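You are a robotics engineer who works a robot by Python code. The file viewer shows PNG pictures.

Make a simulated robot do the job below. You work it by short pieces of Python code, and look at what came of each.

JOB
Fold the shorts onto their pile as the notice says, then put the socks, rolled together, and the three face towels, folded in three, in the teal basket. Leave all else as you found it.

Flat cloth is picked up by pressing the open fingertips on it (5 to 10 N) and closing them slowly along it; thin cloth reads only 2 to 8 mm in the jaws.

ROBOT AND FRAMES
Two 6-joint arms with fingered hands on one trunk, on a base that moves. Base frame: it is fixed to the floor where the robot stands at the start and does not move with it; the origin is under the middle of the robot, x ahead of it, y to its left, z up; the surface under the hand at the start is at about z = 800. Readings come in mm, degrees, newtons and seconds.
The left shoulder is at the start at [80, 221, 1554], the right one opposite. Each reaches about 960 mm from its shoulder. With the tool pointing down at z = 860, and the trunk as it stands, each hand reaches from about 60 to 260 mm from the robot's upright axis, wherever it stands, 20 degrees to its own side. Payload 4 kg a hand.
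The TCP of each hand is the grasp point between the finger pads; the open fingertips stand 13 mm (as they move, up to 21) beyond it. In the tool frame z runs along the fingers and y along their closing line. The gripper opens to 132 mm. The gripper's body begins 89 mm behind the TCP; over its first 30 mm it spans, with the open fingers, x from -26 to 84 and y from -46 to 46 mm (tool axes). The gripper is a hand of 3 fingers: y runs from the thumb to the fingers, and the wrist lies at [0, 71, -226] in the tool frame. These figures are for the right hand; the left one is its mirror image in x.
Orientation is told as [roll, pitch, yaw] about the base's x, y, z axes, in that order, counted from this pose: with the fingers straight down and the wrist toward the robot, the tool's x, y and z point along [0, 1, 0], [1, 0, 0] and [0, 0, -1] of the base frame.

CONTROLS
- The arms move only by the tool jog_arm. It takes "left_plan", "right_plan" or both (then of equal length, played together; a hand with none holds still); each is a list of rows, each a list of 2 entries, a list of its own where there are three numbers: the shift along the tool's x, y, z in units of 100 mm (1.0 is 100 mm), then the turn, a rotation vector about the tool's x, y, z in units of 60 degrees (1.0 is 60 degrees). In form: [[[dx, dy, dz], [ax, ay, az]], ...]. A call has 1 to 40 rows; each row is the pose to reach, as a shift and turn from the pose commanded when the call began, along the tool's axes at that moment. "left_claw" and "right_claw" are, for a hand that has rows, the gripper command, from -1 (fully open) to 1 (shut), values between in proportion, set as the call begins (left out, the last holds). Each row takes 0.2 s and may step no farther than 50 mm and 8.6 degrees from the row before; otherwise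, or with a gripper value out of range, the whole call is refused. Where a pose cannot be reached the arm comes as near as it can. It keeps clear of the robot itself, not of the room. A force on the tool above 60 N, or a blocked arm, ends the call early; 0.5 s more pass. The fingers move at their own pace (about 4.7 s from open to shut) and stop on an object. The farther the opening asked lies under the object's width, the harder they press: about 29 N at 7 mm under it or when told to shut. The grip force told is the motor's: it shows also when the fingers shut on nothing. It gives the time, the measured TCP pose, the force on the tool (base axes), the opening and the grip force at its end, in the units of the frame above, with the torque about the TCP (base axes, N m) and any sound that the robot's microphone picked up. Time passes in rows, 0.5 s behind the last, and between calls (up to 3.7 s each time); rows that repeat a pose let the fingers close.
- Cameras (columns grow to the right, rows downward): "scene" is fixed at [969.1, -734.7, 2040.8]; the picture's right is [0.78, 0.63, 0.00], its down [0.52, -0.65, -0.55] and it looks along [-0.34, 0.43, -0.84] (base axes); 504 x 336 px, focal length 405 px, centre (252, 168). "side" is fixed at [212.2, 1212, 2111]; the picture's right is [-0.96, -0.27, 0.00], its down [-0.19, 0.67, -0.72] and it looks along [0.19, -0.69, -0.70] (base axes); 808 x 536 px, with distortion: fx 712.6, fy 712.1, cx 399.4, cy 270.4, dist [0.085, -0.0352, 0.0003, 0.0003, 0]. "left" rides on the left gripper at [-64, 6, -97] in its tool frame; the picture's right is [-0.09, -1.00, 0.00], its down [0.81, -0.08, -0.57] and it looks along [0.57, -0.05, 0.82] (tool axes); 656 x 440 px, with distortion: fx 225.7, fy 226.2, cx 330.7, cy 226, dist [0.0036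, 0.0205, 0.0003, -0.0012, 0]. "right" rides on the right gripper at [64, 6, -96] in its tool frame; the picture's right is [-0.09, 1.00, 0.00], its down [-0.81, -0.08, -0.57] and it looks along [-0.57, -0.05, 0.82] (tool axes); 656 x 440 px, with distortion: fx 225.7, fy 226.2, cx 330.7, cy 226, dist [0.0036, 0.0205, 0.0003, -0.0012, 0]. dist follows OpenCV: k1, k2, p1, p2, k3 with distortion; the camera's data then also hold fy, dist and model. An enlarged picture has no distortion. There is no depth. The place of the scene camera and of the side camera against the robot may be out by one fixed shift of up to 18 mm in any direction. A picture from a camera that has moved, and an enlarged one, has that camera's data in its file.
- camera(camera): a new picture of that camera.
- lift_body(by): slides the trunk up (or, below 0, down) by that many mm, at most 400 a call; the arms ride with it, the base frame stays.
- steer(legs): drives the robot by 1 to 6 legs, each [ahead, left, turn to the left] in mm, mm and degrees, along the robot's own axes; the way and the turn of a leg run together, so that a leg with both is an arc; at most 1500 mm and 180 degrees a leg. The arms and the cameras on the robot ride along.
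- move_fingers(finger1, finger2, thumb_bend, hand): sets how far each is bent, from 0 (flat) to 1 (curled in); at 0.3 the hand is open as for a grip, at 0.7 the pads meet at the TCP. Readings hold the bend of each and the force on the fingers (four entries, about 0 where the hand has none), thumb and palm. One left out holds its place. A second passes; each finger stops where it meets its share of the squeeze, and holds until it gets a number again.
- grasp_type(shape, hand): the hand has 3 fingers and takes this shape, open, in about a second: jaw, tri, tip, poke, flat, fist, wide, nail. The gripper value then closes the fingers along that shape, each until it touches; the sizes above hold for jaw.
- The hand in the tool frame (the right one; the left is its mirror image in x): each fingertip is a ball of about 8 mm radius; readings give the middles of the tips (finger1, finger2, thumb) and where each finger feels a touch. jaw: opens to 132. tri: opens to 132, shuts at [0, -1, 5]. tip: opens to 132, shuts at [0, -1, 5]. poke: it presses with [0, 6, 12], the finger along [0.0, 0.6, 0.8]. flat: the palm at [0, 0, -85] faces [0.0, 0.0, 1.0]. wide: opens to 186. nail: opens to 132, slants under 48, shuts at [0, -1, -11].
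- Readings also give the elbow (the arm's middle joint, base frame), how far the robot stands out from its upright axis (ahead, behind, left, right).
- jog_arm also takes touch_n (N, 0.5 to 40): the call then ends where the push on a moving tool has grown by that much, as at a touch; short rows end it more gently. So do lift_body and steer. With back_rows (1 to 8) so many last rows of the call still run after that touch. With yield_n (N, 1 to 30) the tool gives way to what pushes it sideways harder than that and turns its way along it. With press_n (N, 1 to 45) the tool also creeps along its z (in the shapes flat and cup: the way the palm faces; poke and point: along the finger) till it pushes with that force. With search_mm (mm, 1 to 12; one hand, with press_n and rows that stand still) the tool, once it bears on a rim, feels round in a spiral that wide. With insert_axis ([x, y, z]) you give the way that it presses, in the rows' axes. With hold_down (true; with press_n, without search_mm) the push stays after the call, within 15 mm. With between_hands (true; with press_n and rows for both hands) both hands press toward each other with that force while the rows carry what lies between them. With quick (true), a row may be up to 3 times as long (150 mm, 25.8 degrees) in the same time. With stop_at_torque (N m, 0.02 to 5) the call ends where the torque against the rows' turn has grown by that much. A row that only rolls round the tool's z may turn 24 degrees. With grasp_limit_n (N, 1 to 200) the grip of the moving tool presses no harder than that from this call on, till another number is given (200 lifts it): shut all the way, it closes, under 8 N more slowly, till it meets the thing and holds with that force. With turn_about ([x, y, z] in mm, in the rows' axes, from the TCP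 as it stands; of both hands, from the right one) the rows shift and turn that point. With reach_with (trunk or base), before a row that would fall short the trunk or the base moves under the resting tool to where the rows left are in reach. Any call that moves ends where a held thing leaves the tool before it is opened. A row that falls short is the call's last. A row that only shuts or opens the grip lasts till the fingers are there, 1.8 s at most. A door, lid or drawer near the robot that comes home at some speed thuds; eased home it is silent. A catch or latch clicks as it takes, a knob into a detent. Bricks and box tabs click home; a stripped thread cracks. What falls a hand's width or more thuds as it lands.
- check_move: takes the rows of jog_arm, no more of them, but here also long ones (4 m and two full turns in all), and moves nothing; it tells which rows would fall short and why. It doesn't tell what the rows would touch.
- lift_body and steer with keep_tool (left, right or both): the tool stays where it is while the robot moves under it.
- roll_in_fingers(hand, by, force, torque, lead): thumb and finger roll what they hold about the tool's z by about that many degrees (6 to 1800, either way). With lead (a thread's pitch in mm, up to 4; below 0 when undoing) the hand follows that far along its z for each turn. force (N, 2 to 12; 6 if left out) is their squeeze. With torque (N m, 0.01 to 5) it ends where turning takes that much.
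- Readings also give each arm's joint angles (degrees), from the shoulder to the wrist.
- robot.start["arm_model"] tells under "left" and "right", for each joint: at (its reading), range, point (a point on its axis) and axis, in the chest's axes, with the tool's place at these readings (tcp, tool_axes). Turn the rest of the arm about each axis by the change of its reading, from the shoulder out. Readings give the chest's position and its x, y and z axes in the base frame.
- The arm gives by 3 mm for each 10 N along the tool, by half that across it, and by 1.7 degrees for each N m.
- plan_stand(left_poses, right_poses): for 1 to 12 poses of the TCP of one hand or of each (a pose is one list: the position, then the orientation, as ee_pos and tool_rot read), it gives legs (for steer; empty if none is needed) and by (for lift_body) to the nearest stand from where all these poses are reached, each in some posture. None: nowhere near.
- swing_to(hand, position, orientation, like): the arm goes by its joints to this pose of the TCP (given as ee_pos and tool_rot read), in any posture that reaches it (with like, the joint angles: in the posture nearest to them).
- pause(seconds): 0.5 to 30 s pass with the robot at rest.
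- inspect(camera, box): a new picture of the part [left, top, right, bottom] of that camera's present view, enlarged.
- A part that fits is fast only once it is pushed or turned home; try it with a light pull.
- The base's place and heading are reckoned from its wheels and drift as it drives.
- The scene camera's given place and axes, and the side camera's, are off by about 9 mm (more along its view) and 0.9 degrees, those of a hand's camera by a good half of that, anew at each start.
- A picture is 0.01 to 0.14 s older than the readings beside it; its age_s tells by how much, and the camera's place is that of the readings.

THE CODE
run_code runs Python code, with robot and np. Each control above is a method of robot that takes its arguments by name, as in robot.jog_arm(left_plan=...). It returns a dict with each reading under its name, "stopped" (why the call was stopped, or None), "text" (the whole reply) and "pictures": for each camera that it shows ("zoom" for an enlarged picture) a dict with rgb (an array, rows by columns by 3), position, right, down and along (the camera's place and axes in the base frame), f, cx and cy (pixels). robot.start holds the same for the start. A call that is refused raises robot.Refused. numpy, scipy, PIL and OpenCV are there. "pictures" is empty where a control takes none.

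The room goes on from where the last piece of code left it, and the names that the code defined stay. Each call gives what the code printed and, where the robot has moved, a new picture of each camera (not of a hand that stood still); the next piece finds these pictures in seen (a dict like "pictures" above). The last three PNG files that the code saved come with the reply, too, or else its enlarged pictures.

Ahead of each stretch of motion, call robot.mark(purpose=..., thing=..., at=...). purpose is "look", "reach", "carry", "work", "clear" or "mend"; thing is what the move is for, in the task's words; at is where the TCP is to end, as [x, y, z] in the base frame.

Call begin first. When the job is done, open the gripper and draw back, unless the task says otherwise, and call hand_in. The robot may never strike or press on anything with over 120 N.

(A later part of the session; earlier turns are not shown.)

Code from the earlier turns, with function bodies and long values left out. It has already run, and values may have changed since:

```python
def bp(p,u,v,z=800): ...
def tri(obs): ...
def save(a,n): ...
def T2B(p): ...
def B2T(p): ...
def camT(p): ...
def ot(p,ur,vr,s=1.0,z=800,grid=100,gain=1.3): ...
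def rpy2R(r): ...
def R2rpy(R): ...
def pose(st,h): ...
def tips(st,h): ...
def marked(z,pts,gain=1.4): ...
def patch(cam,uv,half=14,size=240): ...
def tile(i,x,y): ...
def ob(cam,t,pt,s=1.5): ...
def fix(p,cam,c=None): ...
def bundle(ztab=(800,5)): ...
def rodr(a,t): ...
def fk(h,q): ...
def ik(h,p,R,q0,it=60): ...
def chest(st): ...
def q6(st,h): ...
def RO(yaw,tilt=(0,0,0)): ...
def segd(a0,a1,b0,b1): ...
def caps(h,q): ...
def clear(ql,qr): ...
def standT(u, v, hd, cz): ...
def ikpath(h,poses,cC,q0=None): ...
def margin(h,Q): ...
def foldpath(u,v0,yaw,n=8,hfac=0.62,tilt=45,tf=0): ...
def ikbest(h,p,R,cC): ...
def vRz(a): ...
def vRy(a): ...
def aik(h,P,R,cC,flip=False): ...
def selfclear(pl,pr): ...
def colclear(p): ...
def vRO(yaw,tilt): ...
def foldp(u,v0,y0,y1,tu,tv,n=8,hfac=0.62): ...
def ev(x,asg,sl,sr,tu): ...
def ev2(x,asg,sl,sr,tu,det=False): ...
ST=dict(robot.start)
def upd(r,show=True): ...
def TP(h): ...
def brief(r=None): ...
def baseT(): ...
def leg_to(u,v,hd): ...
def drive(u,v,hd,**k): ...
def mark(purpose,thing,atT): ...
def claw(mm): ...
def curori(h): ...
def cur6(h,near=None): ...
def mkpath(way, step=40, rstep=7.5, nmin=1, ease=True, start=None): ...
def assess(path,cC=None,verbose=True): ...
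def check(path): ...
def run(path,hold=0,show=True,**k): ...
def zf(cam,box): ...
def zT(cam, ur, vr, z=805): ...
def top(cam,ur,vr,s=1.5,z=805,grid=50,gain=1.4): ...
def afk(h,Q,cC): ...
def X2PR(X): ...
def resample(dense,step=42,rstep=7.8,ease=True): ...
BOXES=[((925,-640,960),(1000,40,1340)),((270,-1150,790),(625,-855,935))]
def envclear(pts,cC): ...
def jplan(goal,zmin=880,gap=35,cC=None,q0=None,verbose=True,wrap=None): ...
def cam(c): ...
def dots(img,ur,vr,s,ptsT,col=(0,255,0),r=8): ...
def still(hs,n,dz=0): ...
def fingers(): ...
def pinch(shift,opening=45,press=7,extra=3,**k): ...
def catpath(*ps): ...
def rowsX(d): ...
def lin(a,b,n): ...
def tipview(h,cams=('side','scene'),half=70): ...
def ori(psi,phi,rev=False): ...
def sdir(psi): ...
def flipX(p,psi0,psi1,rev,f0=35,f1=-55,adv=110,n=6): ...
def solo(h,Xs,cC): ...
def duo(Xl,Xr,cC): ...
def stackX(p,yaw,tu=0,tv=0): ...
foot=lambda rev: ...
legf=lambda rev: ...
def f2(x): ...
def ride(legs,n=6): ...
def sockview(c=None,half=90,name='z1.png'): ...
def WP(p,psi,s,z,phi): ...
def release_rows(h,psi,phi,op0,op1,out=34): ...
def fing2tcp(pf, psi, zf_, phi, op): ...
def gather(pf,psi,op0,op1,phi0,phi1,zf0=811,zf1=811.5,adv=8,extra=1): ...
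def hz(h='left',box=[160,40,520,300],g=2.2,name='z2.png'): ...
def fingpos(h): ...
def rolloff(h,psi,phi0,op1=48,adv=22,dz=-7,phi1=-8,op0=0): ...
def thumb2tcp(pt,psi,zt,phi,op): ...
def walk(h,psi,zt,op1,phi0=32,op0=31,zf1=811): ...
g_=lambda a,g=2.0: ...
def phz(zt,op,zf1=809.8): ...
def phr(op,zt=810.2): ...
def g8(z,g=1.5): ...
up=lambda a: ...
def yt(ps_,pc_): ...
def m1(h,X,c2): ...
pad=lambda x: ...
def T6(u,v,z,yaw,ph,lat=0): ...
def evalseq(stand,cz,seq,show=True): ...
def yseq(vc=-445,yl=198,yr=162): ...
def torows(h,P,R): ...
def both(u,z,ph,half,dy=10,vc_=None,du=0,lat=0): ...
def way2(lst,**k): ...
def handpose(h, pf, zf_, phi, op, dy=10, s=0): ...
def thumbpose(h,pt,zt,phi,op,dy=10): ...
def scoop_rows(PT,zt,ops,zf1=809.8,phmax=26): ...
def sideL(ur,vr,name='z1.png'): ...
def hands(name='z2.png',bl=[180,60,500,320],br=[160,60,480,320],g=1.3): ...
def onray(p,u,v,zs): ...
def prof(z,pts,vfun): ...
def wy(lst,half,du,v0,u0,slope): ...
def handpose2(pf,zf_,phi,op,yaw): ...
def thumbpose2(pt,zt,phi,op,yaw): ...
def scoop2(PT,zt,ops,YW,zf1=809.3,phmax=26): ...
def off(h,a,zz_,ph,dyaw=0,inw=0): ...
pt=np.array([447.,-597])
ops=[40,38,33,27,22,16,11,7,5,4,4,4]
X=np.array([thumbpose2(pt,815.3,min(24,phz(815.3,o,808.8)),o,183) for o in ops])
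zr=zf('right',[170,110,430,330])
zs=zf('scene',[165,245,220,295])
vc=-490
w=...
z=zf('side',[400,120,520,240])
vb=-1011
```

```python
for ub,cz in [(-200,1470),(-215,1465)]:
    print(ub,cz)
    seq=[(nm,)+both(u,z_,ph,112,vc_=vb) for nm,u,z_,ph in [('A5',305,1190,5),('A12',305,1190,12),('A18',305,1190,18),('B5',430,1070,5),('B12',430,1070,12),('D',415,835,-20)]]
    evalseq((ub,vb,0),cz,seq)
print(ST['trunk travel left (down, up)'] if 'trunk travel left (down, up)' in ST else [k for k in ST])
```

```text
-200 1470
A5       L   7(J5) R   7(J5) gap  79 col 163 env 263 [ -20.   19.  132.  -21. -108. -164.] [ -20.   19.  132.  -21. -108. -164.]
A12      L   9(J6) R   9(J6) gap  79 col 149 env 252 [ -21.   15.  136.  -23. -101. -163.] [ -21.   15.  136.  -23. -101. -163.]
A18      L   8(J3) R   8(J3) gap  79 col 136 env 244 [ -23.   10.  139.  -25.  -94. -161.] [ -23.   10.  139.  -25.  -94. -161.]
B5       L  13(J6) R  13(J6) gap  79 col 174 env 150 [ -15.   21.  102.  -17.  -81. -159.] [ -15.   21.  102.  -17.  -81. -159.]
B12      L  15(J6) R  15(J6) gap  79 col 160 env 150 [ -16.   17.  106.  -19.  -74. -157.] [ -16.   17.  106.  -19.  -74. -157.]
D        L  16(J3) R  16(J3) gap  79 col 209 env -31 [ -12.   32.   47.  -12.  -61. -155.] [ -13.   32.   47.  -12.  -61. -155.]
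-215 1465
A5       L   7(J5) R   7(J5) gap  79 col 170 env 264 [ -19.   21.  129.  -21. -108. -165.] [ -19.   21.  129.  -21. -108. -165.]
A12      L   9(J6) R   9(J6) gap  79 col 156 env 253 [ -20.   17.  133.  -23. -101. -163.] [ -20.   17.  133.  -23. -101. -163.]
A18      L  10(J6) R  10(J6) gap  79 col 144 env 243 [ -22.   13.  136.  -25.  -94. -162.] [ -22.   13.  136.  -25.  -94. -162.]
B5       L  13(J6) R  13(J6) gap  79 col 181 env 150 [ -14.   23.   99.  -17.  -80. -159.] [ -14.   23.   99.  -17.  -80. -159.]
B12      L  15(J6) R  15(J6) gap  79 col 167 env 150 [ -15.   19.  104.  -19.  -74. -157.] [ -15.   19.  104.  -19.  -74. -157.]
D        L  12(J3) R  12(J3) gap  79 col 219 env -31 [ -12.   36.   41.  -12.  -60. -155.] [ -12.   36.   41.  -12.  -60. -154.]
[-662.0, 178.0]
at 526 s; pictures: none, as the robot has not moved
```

```python
mark('carry','yellow face towel',[565,-455,1302])
vc=-455
w={'left':[T6(520,-362,1060,190,15),T6(565,vc+111,1130,190,17)],'right':[T6(520,-583,1060,170,15),T6(565,vc-111,1130,170,17)]}
evalseq((40,-453,1),1409,[(str(i),w['left'][i],w['right'][i]) for i in range(2)])
r=run(mkpath(w,step=30),show=False)
r=upd(robot.lift_body(by=172))
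a,b=hands(bl=[130,40,520,400],br=[130,40,520,400],g=1.2)
z=zf('side',[330,20,500,220]); save(g8(z,1.3),'z3.png')
zs=zf('scene',[130,130,330,336]); save(g8(zs,1.2),'z1.png')
```

```text
0        L  12(J3) R   8(J3) gap  76 col 107 env 169 [ -28.    2.  135.  -28.  -88. -154.] [ -20.   -1.  139.  -23.  -86. -158.]
1        L  11(J6) R  10(J6) gap  77 col 145 env 188 [ -23.   14.  134.  -24.  -94. -161.] [ -20.   13.  136.  -24.  -95. -162.]
t=531.3 stopped=None
  left T=[ 566.2 -343.7 1300.8] rpy=[   3.   17. -170.] F=[-0.6 -0.3 -0.9] open=0.0 gf=28.7 q=[ -22.   14.  135.  -24.  -95. -162.]
  right T=[ 565.9 -565.7 1300.9] rpy=[ -3.  17. 170.] F=[-0.4 -0.3 -1.8] open=0.0 gf=29.2 q=[ -20.   13.  136.  -24.  -95. -162.]
  base T=[  40. -453.] hd=1.0 cz=1581
at 533 s; pictures: scene, right, left, side, z2.png, z3.png, z1.png
```

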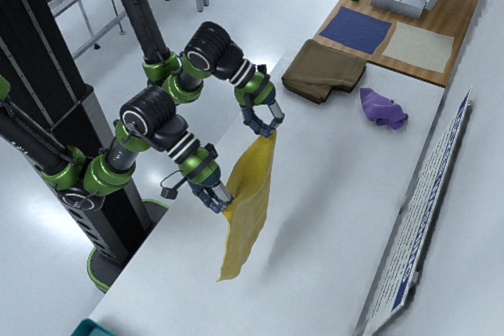

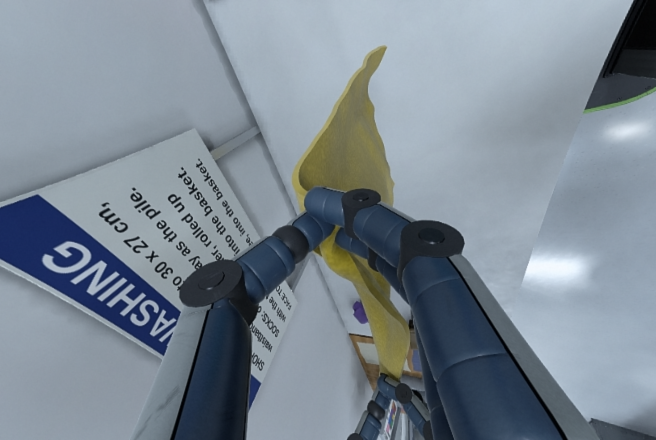

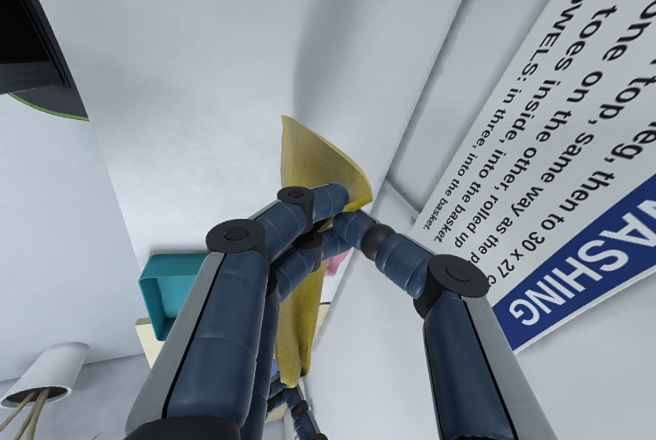

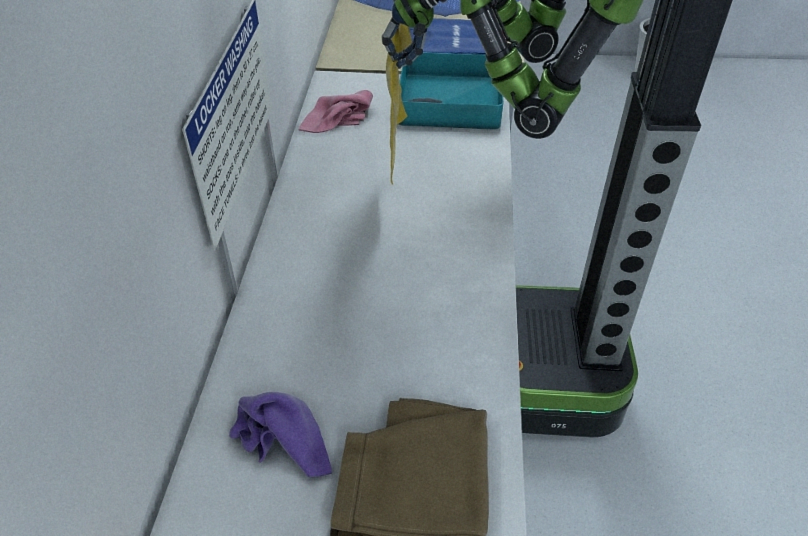

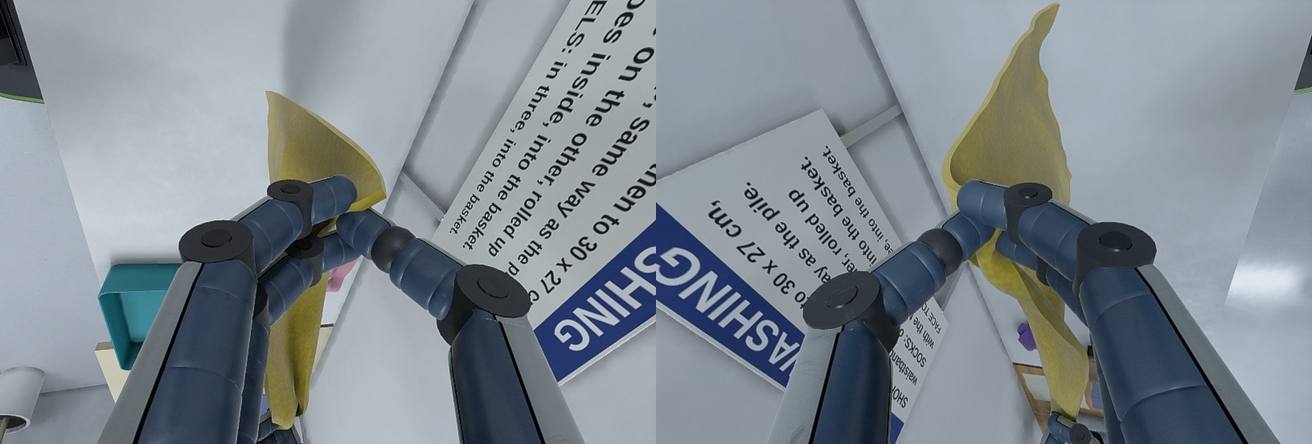

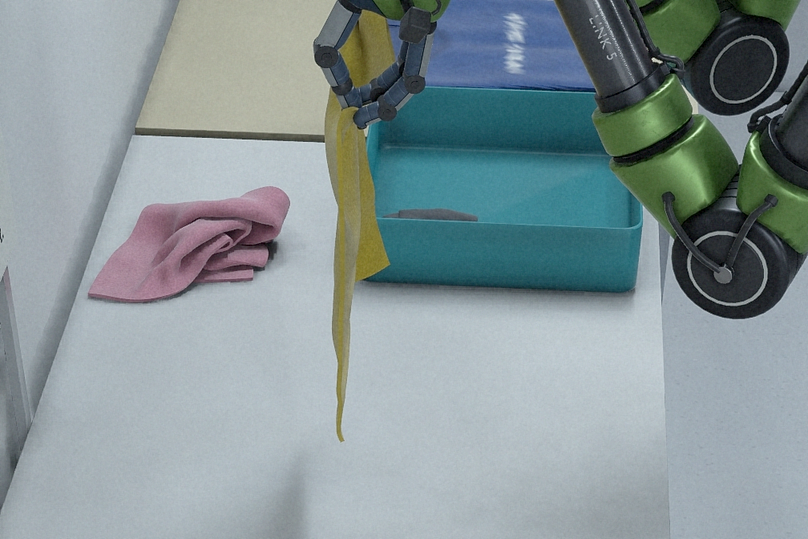

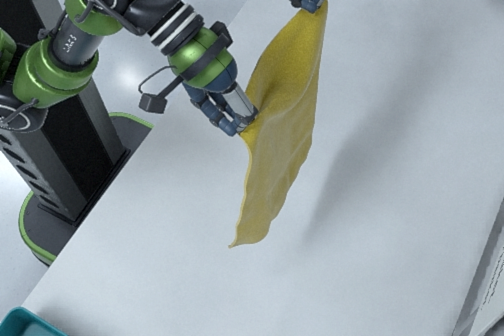

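```python
L=cam('left'); R=cam('right')
z=zf('side',[330,20,500,220]); zs=zf('scene',[130,130,330,336])
for nm,obs in [('L',[(L,282,116),(z,342,441)]),('R',[(R,385,46),(zs,229,247),(z,389,266)]),('R2',[(zs,229,247),(z,389,266)]),('R3',[(R,385,46),(z,389,266)])]:
    X,e=tri(obs); print(nm,B2T(X).round(0),np.round(e,1))
save(np.hstack([g8(zf('left',[240,90,400,250]),1.2),g8(zf('right',[270,30,430,230]),1.2)]),'z2.png')
save(g8(zs,1.2),'z1.png'); save(g8(z,1.2),'z3.png')
```

```text
L [ 582. -379.  924.] [1.7 1.7]
R [ 560. -625.  973.] [8.5 3.1 6.9]
R2 [ 556. -622.  972.] [2.6 2.6]
R3 [ 561. -629.  969.] [7.3 7.3]
at 533 s; pictures: z2.png, z1.png, z3.png
```

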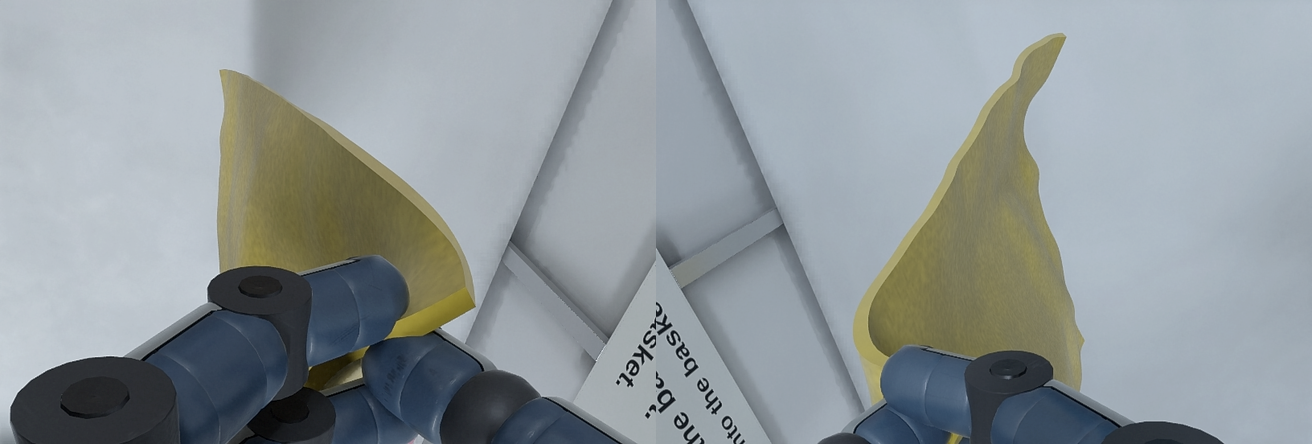

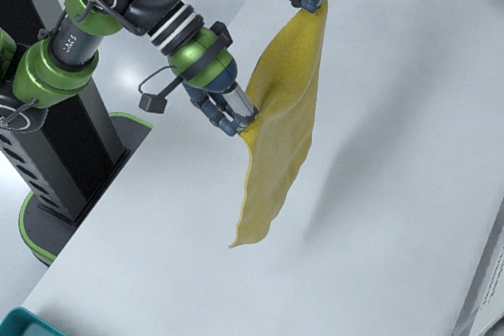

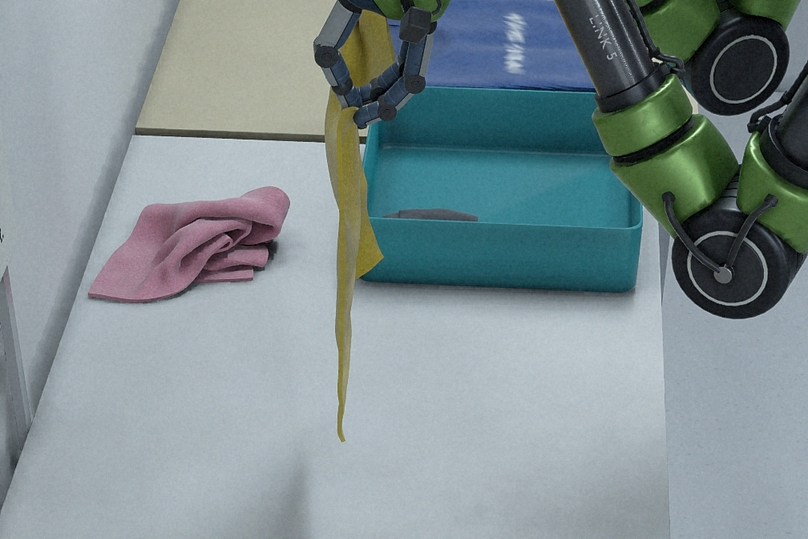

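```python
w={'left':[T6(565,vc+111,1311,190,17)],'right':[T6(565,vc-111,1283,170,17)]}
r=run(mkpath(w,step=8),hold=2)
L=cam('left'); R=cam('right')
z=zf('side',[330,20,500,220]); zs=zf('scene',[160,130,330,320])
save(np.hstack([L['rgb'],R['rgb']]),'z2.png')
save(g8(zs,1.2),'z1.png'); save(g8(z,1.2),'z3.png')
```

```text
t=534.9 stopped=None
  left T=[ 563.6 -344.2 1311.9] rpy=[   3.   17. -170.] F=[-0.7 -0.8 -1.6] open=0.0 gf=28.7 q=[ -23.   15.  135.  -24.  -97. -162.]
  right T=[ 563.2 -566.4 1284. ] rpy=[ -3.  17. 170.] F=[-0.7 -0.8 -0.9] open=0.0 gf=29.2 q=[ -20.   10.  136.  -24.  -92. -161.]
  base T=[  40. -453.] hd=1.0 cz=1581
  left joints allow a turn about the tool's z of: [10.0, -50.0] | right joints allow a turn about the tool's z of: [50.0, -10.0]
at 535 s; pictures: scene, right, left, side, z2.png, z1.png, z3.png
```

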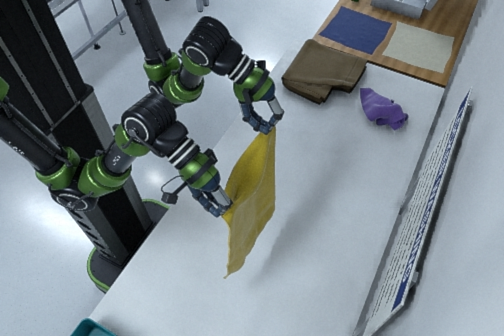

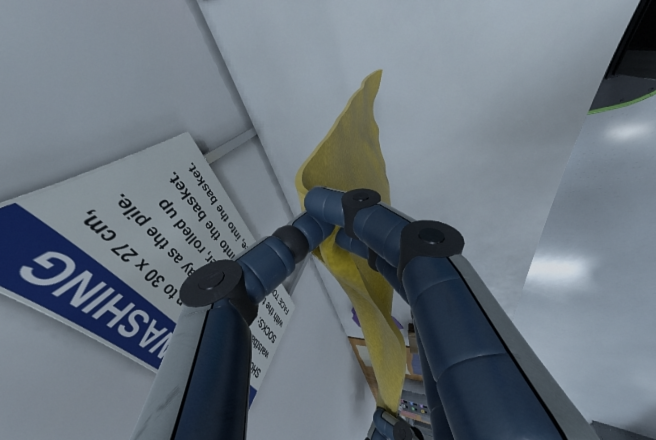

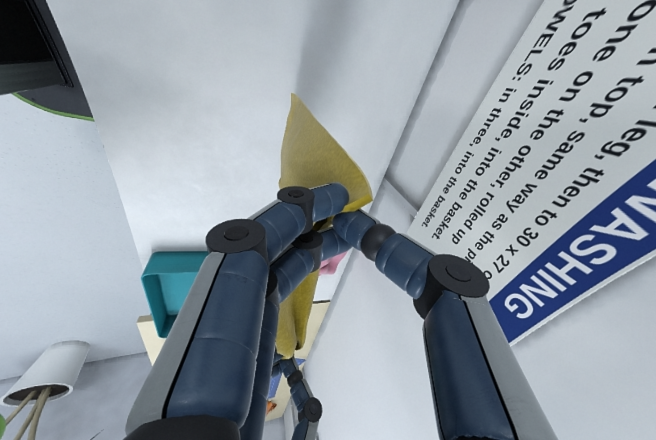

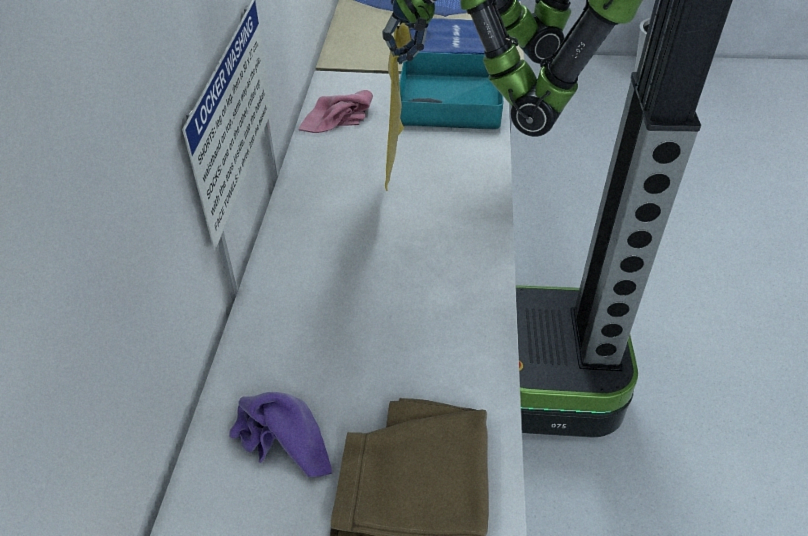

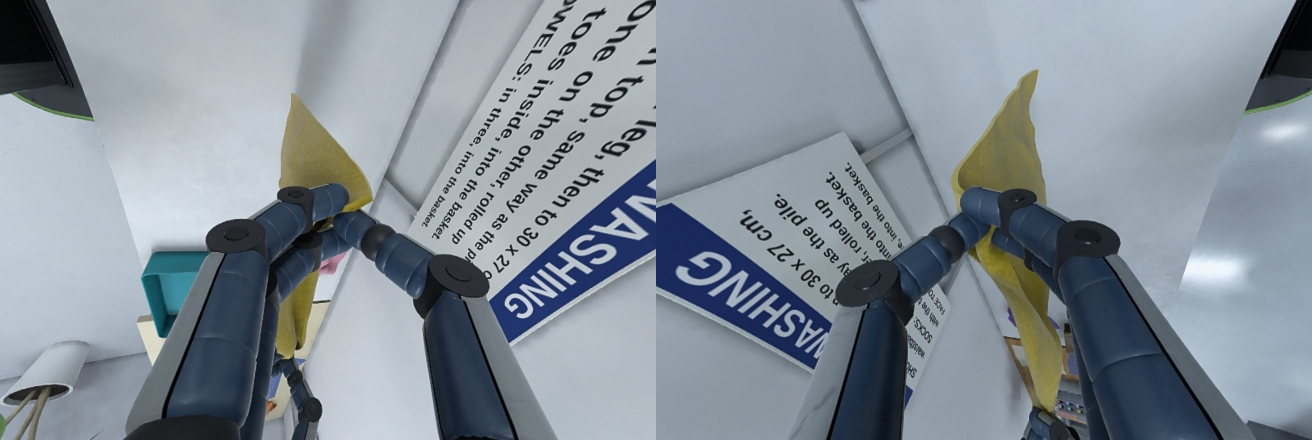

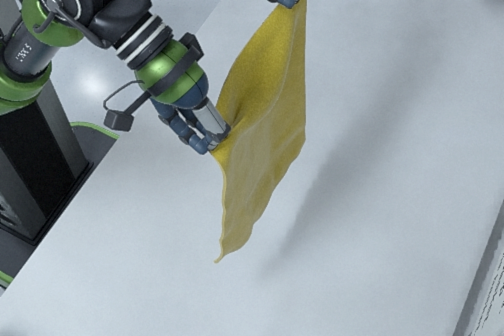

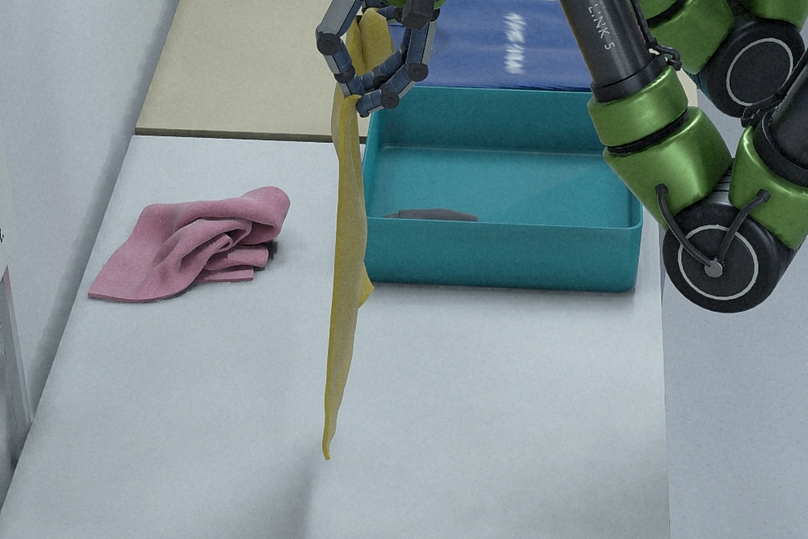

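```python
for nm,obs in [('L',[(L,292,93),(z,328,459),(zs,304,148)]),('L2',[(z,328,459),(zs,304,148)]),('R',[(R,381,70),(zs,215,262),(z,373,288)]),('R2',[(zs,215,262),(z,373,288)])]:
    X,e=tri(obs); print(nm,B2T(X).round(0),np.round(e,1))
print(ride([leg_to(-210,-1010,0)],4))
```

```text
L [ 594. -343.  926.] [3.8 4.  3. ]
L2 [ 593. -346.  926.] [2.6 2.6]
R [ 571. -602.  959.] [3.7 1.6 2.7]
R2 [ 569. -601.  958.] [0.8 0.8]
[ -22. -593.    1.] [[502.0, -486.0, 1312.0], [501.0, -708.0, 1284.0]] [[230.0, -334.0], [237.0, -844.0], [268.0, -589.0]]
[ -84. -732.    0.] [[441.0, -628.0, 1312.0], [438.0, -850.0, 1284.0]] [[169.0, -475.0], [173.0, -985.0], [206.0, -730.0]]
[-147. -871.    0.] [[378.0, -769.0, 1312.0], [375.0, -991.0, 1284.0]] [[107.0, -615.0], [110.0, -1125.0], [143.0, -870.0]]
[ -210. -1010.     0.] [[315.0, -910.0, 1312.0], [311.0, -1133.0, 1284.0]] [[45.0, -755.0], [45.0, -1265.0], [80.0, -1010.0]]
None
at 535 s; pictures: none, as the robot has not moved
```

```python
mark('carry','yellow face towel',[310,-1001,1290])
w={'left':[T6(565,vc+111,1313,190,17)],'right':[T6(565,vc-111,1263,170,17)]}
r=run(mkpath(w,step=10),show=False)
r=drive(-215,-999,1.0)
L=cam('left'); R=cam('right')
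z=zf('side',[400,0,560,150]); save(g8(z,1.2),'z3.png')
save(np.hstack([g8(L,1.2),g8(R,1.2)]),'z2.png')
```

```text
t=540.4 stopped=None
  left T=[ 310.6 -886.3 1313.7] rpy=[   3.   17. -169.] F=[-0.5 -0.3 -1.1] open=0.0 gf=28.3 q=[ -23.   15.  135.  -25.  -97. -162.]
  right T=[  309.2 -1108.2  1263.8] rpy=[ -3.  17. 169.] F=[-1.  -0.1 -0.9] open=0.0 gf=29.1 q=[ -20.    8.  134.  -24.  -89. -159.]
  base T=[-218. -992.] hd=0.7 cz=1581
at 541 s; pictures: scene, right, left, side, z3.png, z2.png
```

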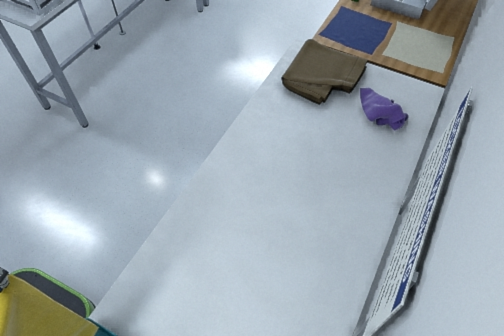

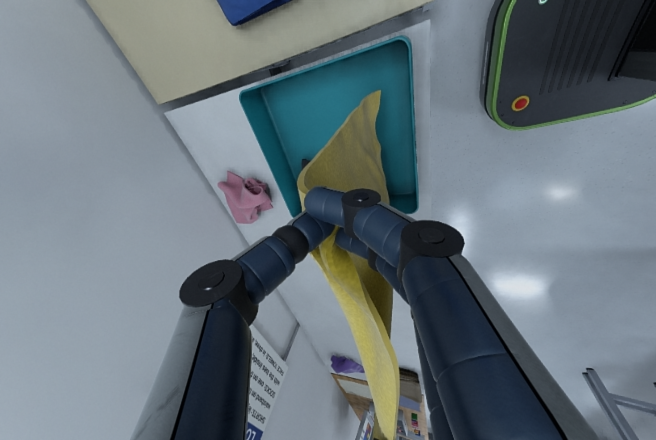

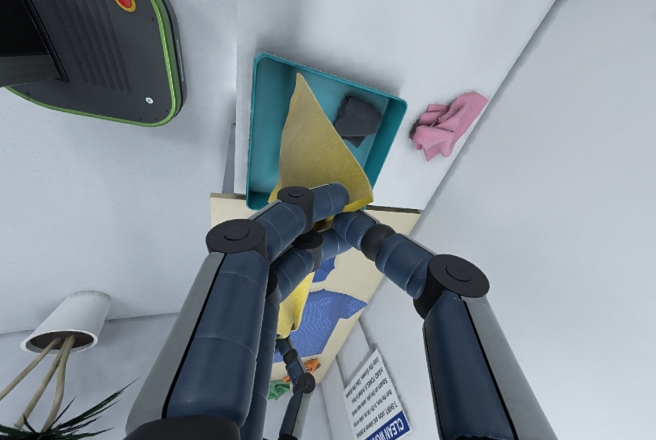

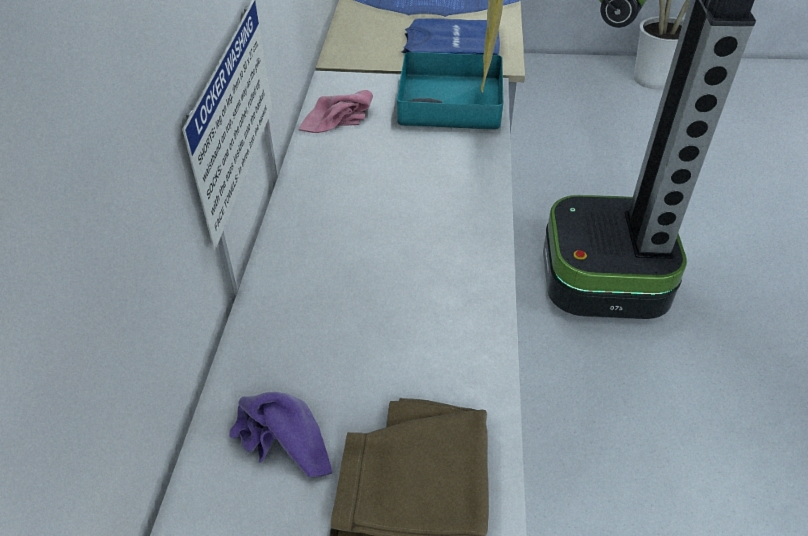

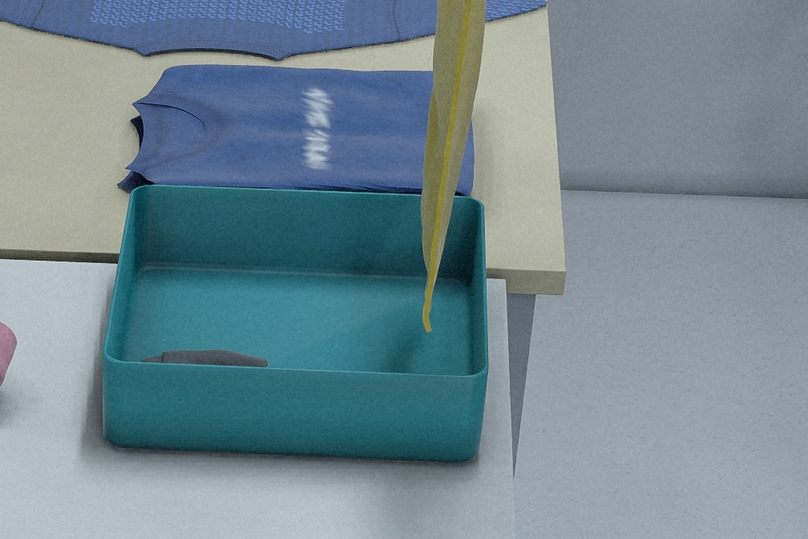

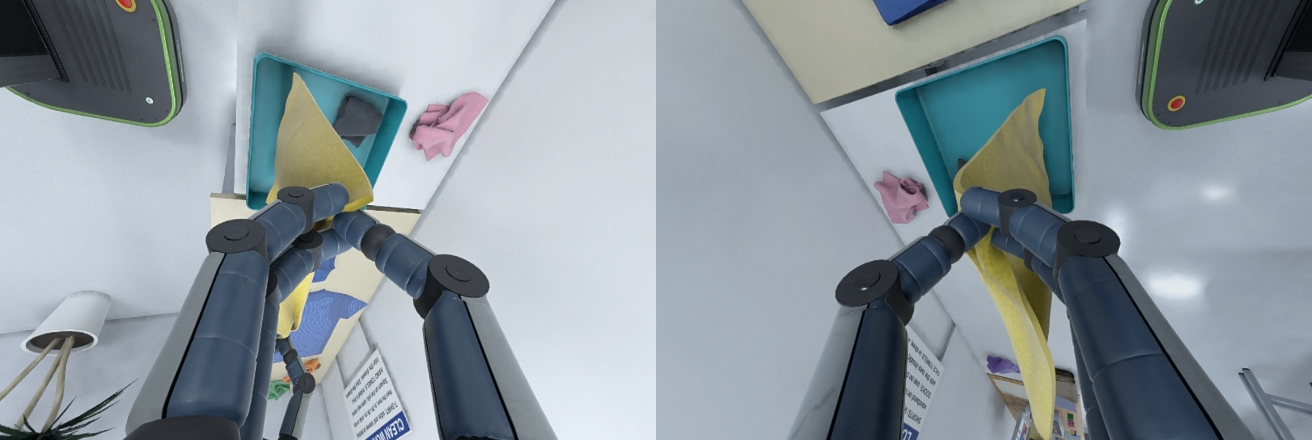

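```python
zl=zf('left',[220,30,440,230]); zr=zf('right',[220,20,440,230]); z=zf('side',[400,0,560,150])
save(g8(zl,1.2),'z1.png'); save(g8(zr,1.2),'z2.png'); save(g8(z,1.2),'z3.png')
for nm,p,x,y in [('L near-left',L,257,52),('L far-left',L,408,101),('L near-right',L,246,207),('R near-right',R,409,36),('R far-right',R,239,92),('R near-left',R,418,212)]:
    print(nm,B2T(bp(p,x,y,898)).round(0))
```

```text
L near-left [ 283. -842.  898.]
L far-left [ 607. -844.  898.]
L near-right [  278. -1157.   898.]
R near-right [  281. -1172.   898.]
R far-right [  605. -1178.   898.]
R near-left [ 283. -859.  898.]
at 543 s; pictures: z1.png, z2.png, z3.png
```

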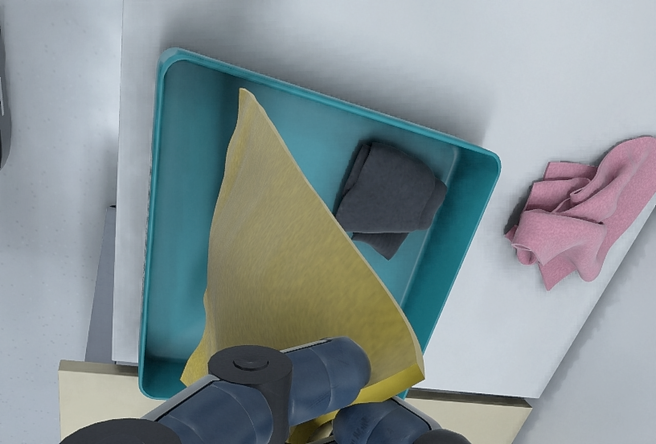

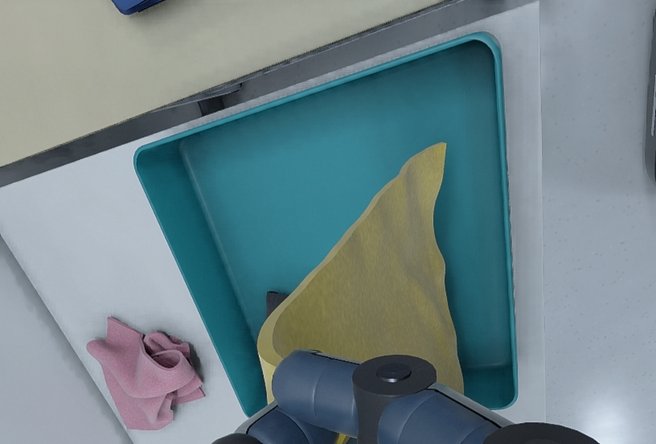

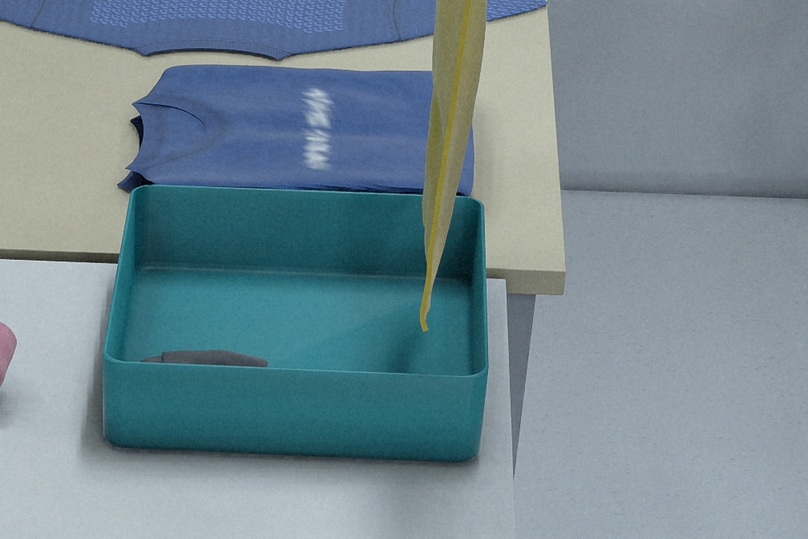

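```python
for nm,obs in [('L',[(zl,244,89),(z,425,330)]),('R',[(zr,445,143),(zl,181,379)])]:
    X,e=tri(obs); print(nm,B2T(X).round(0),np.round(e,1))
print(onray(zl,244,89,[925,935]),onray(zr,445,143,[925,935]),onray(zl,181,379,[925,935]))
print('near wall',[B2T(bp(zl,*p,898)).round(0) for p in [(155,150),(146,280)]],[B2T(bp(zr,*p,898)).round(0) for p in [(504,130),(514,300)]])
print('floor edge near',[B2T(bp(zl,*p,808)).round(0) for p in [(225,130),(200,300)]])
print('socks',[B2T(bp(zl,*p,825)).round(0) for p in [(362,140),(335,220),(390,260),(447,190)]])
```

```text
L [ 335. -850.  938.] [3.1 3.1]
R [  319. -1118.   926.] [0.4 0.4]
[[ 340. -851.  925.]
 [ 339. -850.  935.]] [[  319. -1118.   925.]
 [  318. -1119.   935.]] [[  318. -1119.   925.]
 [  317. -1113.   935.]]
near wall [array([ 280., -913.,  898.]), array([  279., -1027.,   898.])] [array([  279., -1113.,   898.]), array([ 279., -976.,  898.])]
floor edge near [array([ 348., -896.,  808.]), array([  344., -1079.,   808.])]
socks [array([ 485., -871.,  825.]), array([ 479., -954.,  825.]), array([ 562., -987.,  825.]), array([ 604., -896.,  825.])]
at 543 s; pictures: none, as the robot has not moved
```

```python
mark('work','yellow face towel',[430,-1016,1060])
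vb=-1016; HALF=115; DZ=50
def zz2(u,z_,ph,du=0,dz=None,half=None):
    dz=DZ if dz is None else dz; hf=HALF if half is None else half
    return T6(u,vb+hf,z_,190,ph),T6(u-du,vb-hf,z_-dz,171,ph)
def wz(lst):
    Lq=[zz2(*x) for x in lst]; return {'left':[l[0] for l in Lq],'right':[l[1] for l in Lq]}
b=baseT()
w=wz([(298,1313,17)]); evalseq(tuple(b),1581,[('s',w['left'][0],w['right'][0])])
lst=[(302,1190,17),(330,1172,16),(430,1083,12),(305,961,-6),(345,945,-10,10,45),(395,905,-14,30,30),(425,865,-16,43,13),(436,842,-16,48,0)]
w2=wz(lst); evalseq(tuple(b),1469,[(str(i),w2['left'][i],w2['right'][i]) for i in range(len(lst))])
r=run(mkpath(w,step=8),show=False)
r=upd(robot.lift_body(by=-112))
zl=zf('left',[180,10,480,260]); zr=zf('right',[180,10,480,260]); z=zf('side',[420,20,540,140])
save(np.hstack([g8(zl,1.2),g8(zr,1.2)]),'z2.png'); save(g8(z,1.2),'z3.png')
```

```text
s        L  11(J6) R  10(J6) gap  93 col 127 env 343 [ -26.   15.  135.  -27.  -97. -161.] [ -16.    5.  136.  -20.  -87. -162.]
0        L  12(J6) R  10(J6) gap  93 col 124 env 220 [ -25.   14.  134.  -27.  -95. -160.] [ -16.    5.  135.  -20.  -85. -162.]
1        L  13(J6) R  11(J6) gap  93 col 131 env 202 [ -23.   15.  128.  -25.  -91. -159.] [ -15.    7.  129.  -19.  -82. -161.]
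2        L  17(J6) R  13(J6) gap  93 col 161 env 113 [ -18.   21.  102.  -21.  -75. -155.] [ -11.   15.  101.  -16.  -67. -159.]
3        L  19(J6) R  14(J6) gap  93 col 124 env  -9 [ -20.    8.  103.  -17.  -81. -153.] [ -12.    4.  100.  -14.  -72. -158.]
4        L  18(J6) R  13(J6) gap  92 col 145 env -18 [ -18.   16.   90.  -15.  -80. -154.] [ -11.   11.   90.  -12.  -73. -159.]
5        L  18(J6) R  13(J6) gap  91 col 169 env -18 [ -16.   26.   69.  -13.  -72. -154.] [ -10.   18.   76.  -11.  -70. -159.]
6        L  17(J3) R  13(J6) gap  92 col 184 env -28 [ -15.   35.   48.  -14.  -61. -152.] [ -10.   23.   65.  -11.  -66. -159.]
7        L   7(J3) R  13(J6) gap  92 col 189 env -28 [ -15.   40.   34.  -15.  -53. -150.] [  -9.   24.   61.  -11.  -63. -159.]
t=546.4 stopped=None
  left T=[ 299.1 -900.  1201.5] rpy=[   3.   17. -169.] F=[-0.9 -0.4 -1.1] open=0.0 gf=29.8 q=[ -26.   15.  136.  -27.  -98. -161.]
  right T=[  298.8 -1129.6  1151.6] rpy=[ -3.  17. 171.] F=[-1.3  0.1 -0.7] open=0.0 gf=28.7 q=[ -17.    5.  137.  -20.  -88. -162.]
  base T=[-218. -992.] hd=0.7 cz=1469
at 547 s; pictures: scene, right, left, side, z2.png, z3.png
```

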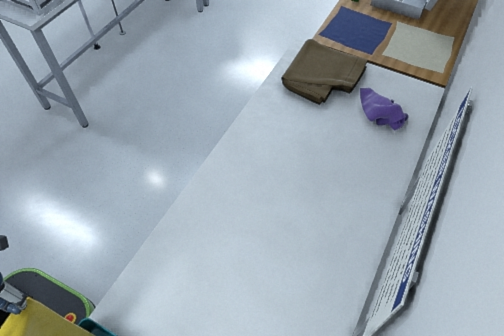

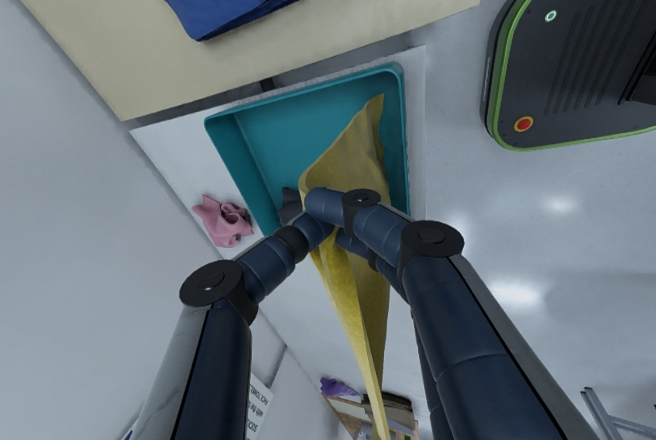

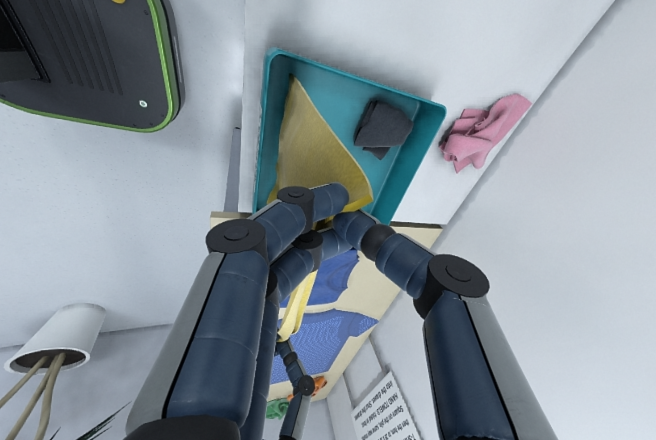

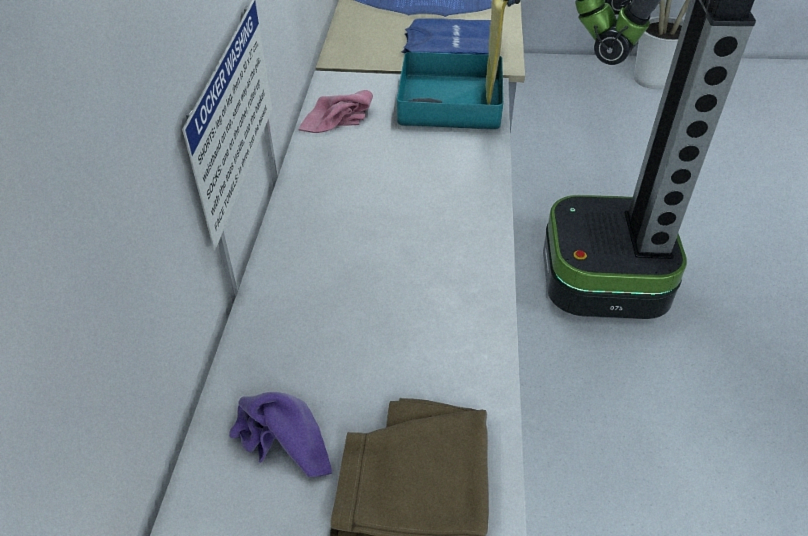

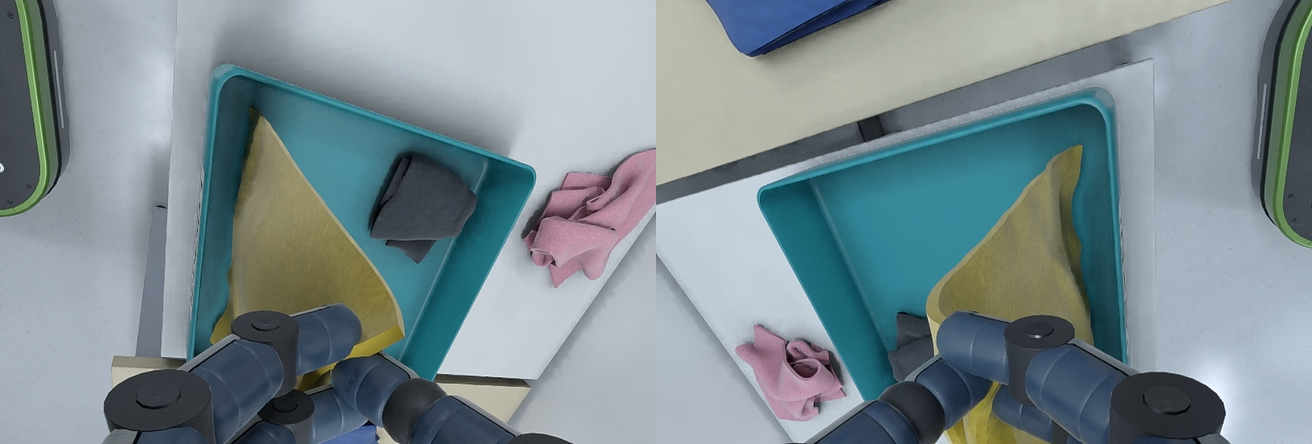

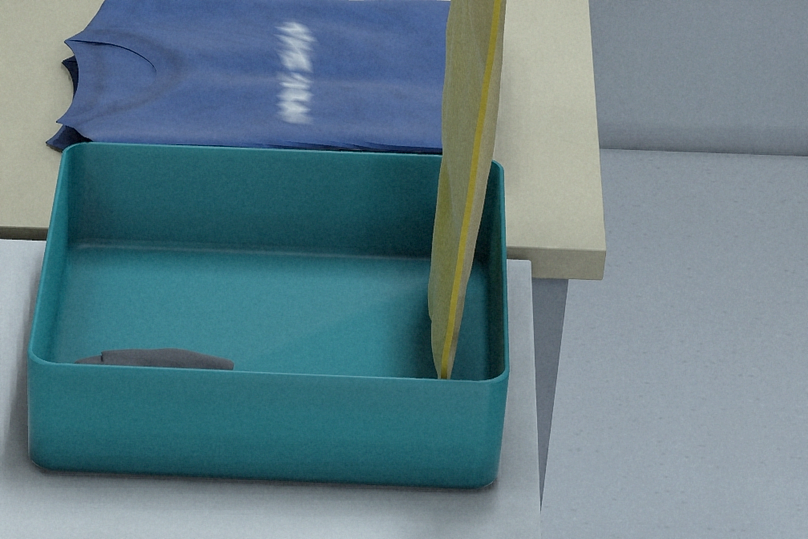

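```python
def look(gl=1.2,bl=[170,10,490,280],br=[170,10,490,280]):
    global zl,zr,z
    zl=zf('left',bl); zr=zf('right',br); z=zf('side',[410,30,530,135])
    save(g8(zl,gl),'z1.png'); save(g8(zr,gl),'z2.png'); save(g8(z,1.4),'z3.png')
r=run(mkpath(wz([(318,1190,17),(350,1166,16),(430,1086,12)]),step=16),hold=2)
look()
```

```text
t=550.0 stopped=None
  left T=[ 429.  -900.8 1085.2] rpy=[   2.   12. -170.] F=[-1.  -0.5 -1.1] open=0.0 gf=29.0 q=[ -18.   20.  104.  -21.  -76. -156.]
  right T=[  428.5 -1131.   1035.2] rpy=[ -2.  12. 171.] F=[-0.5 -0.6 -1.3] open=0.0 gf=28.6 q=[ -11.   15.  103.  -16.  -68. -160.]
  base T=[-218. -992.] hd=0.7 cz=1469
  left joints allow a turn about the tool's z of: [10.0, -80.0] | right joints allow a turn about the tool's z of: [90.0, -10.0]
at 551 s; pictures: scene, right, left, side, z1.png, z2.png, z3.png
```

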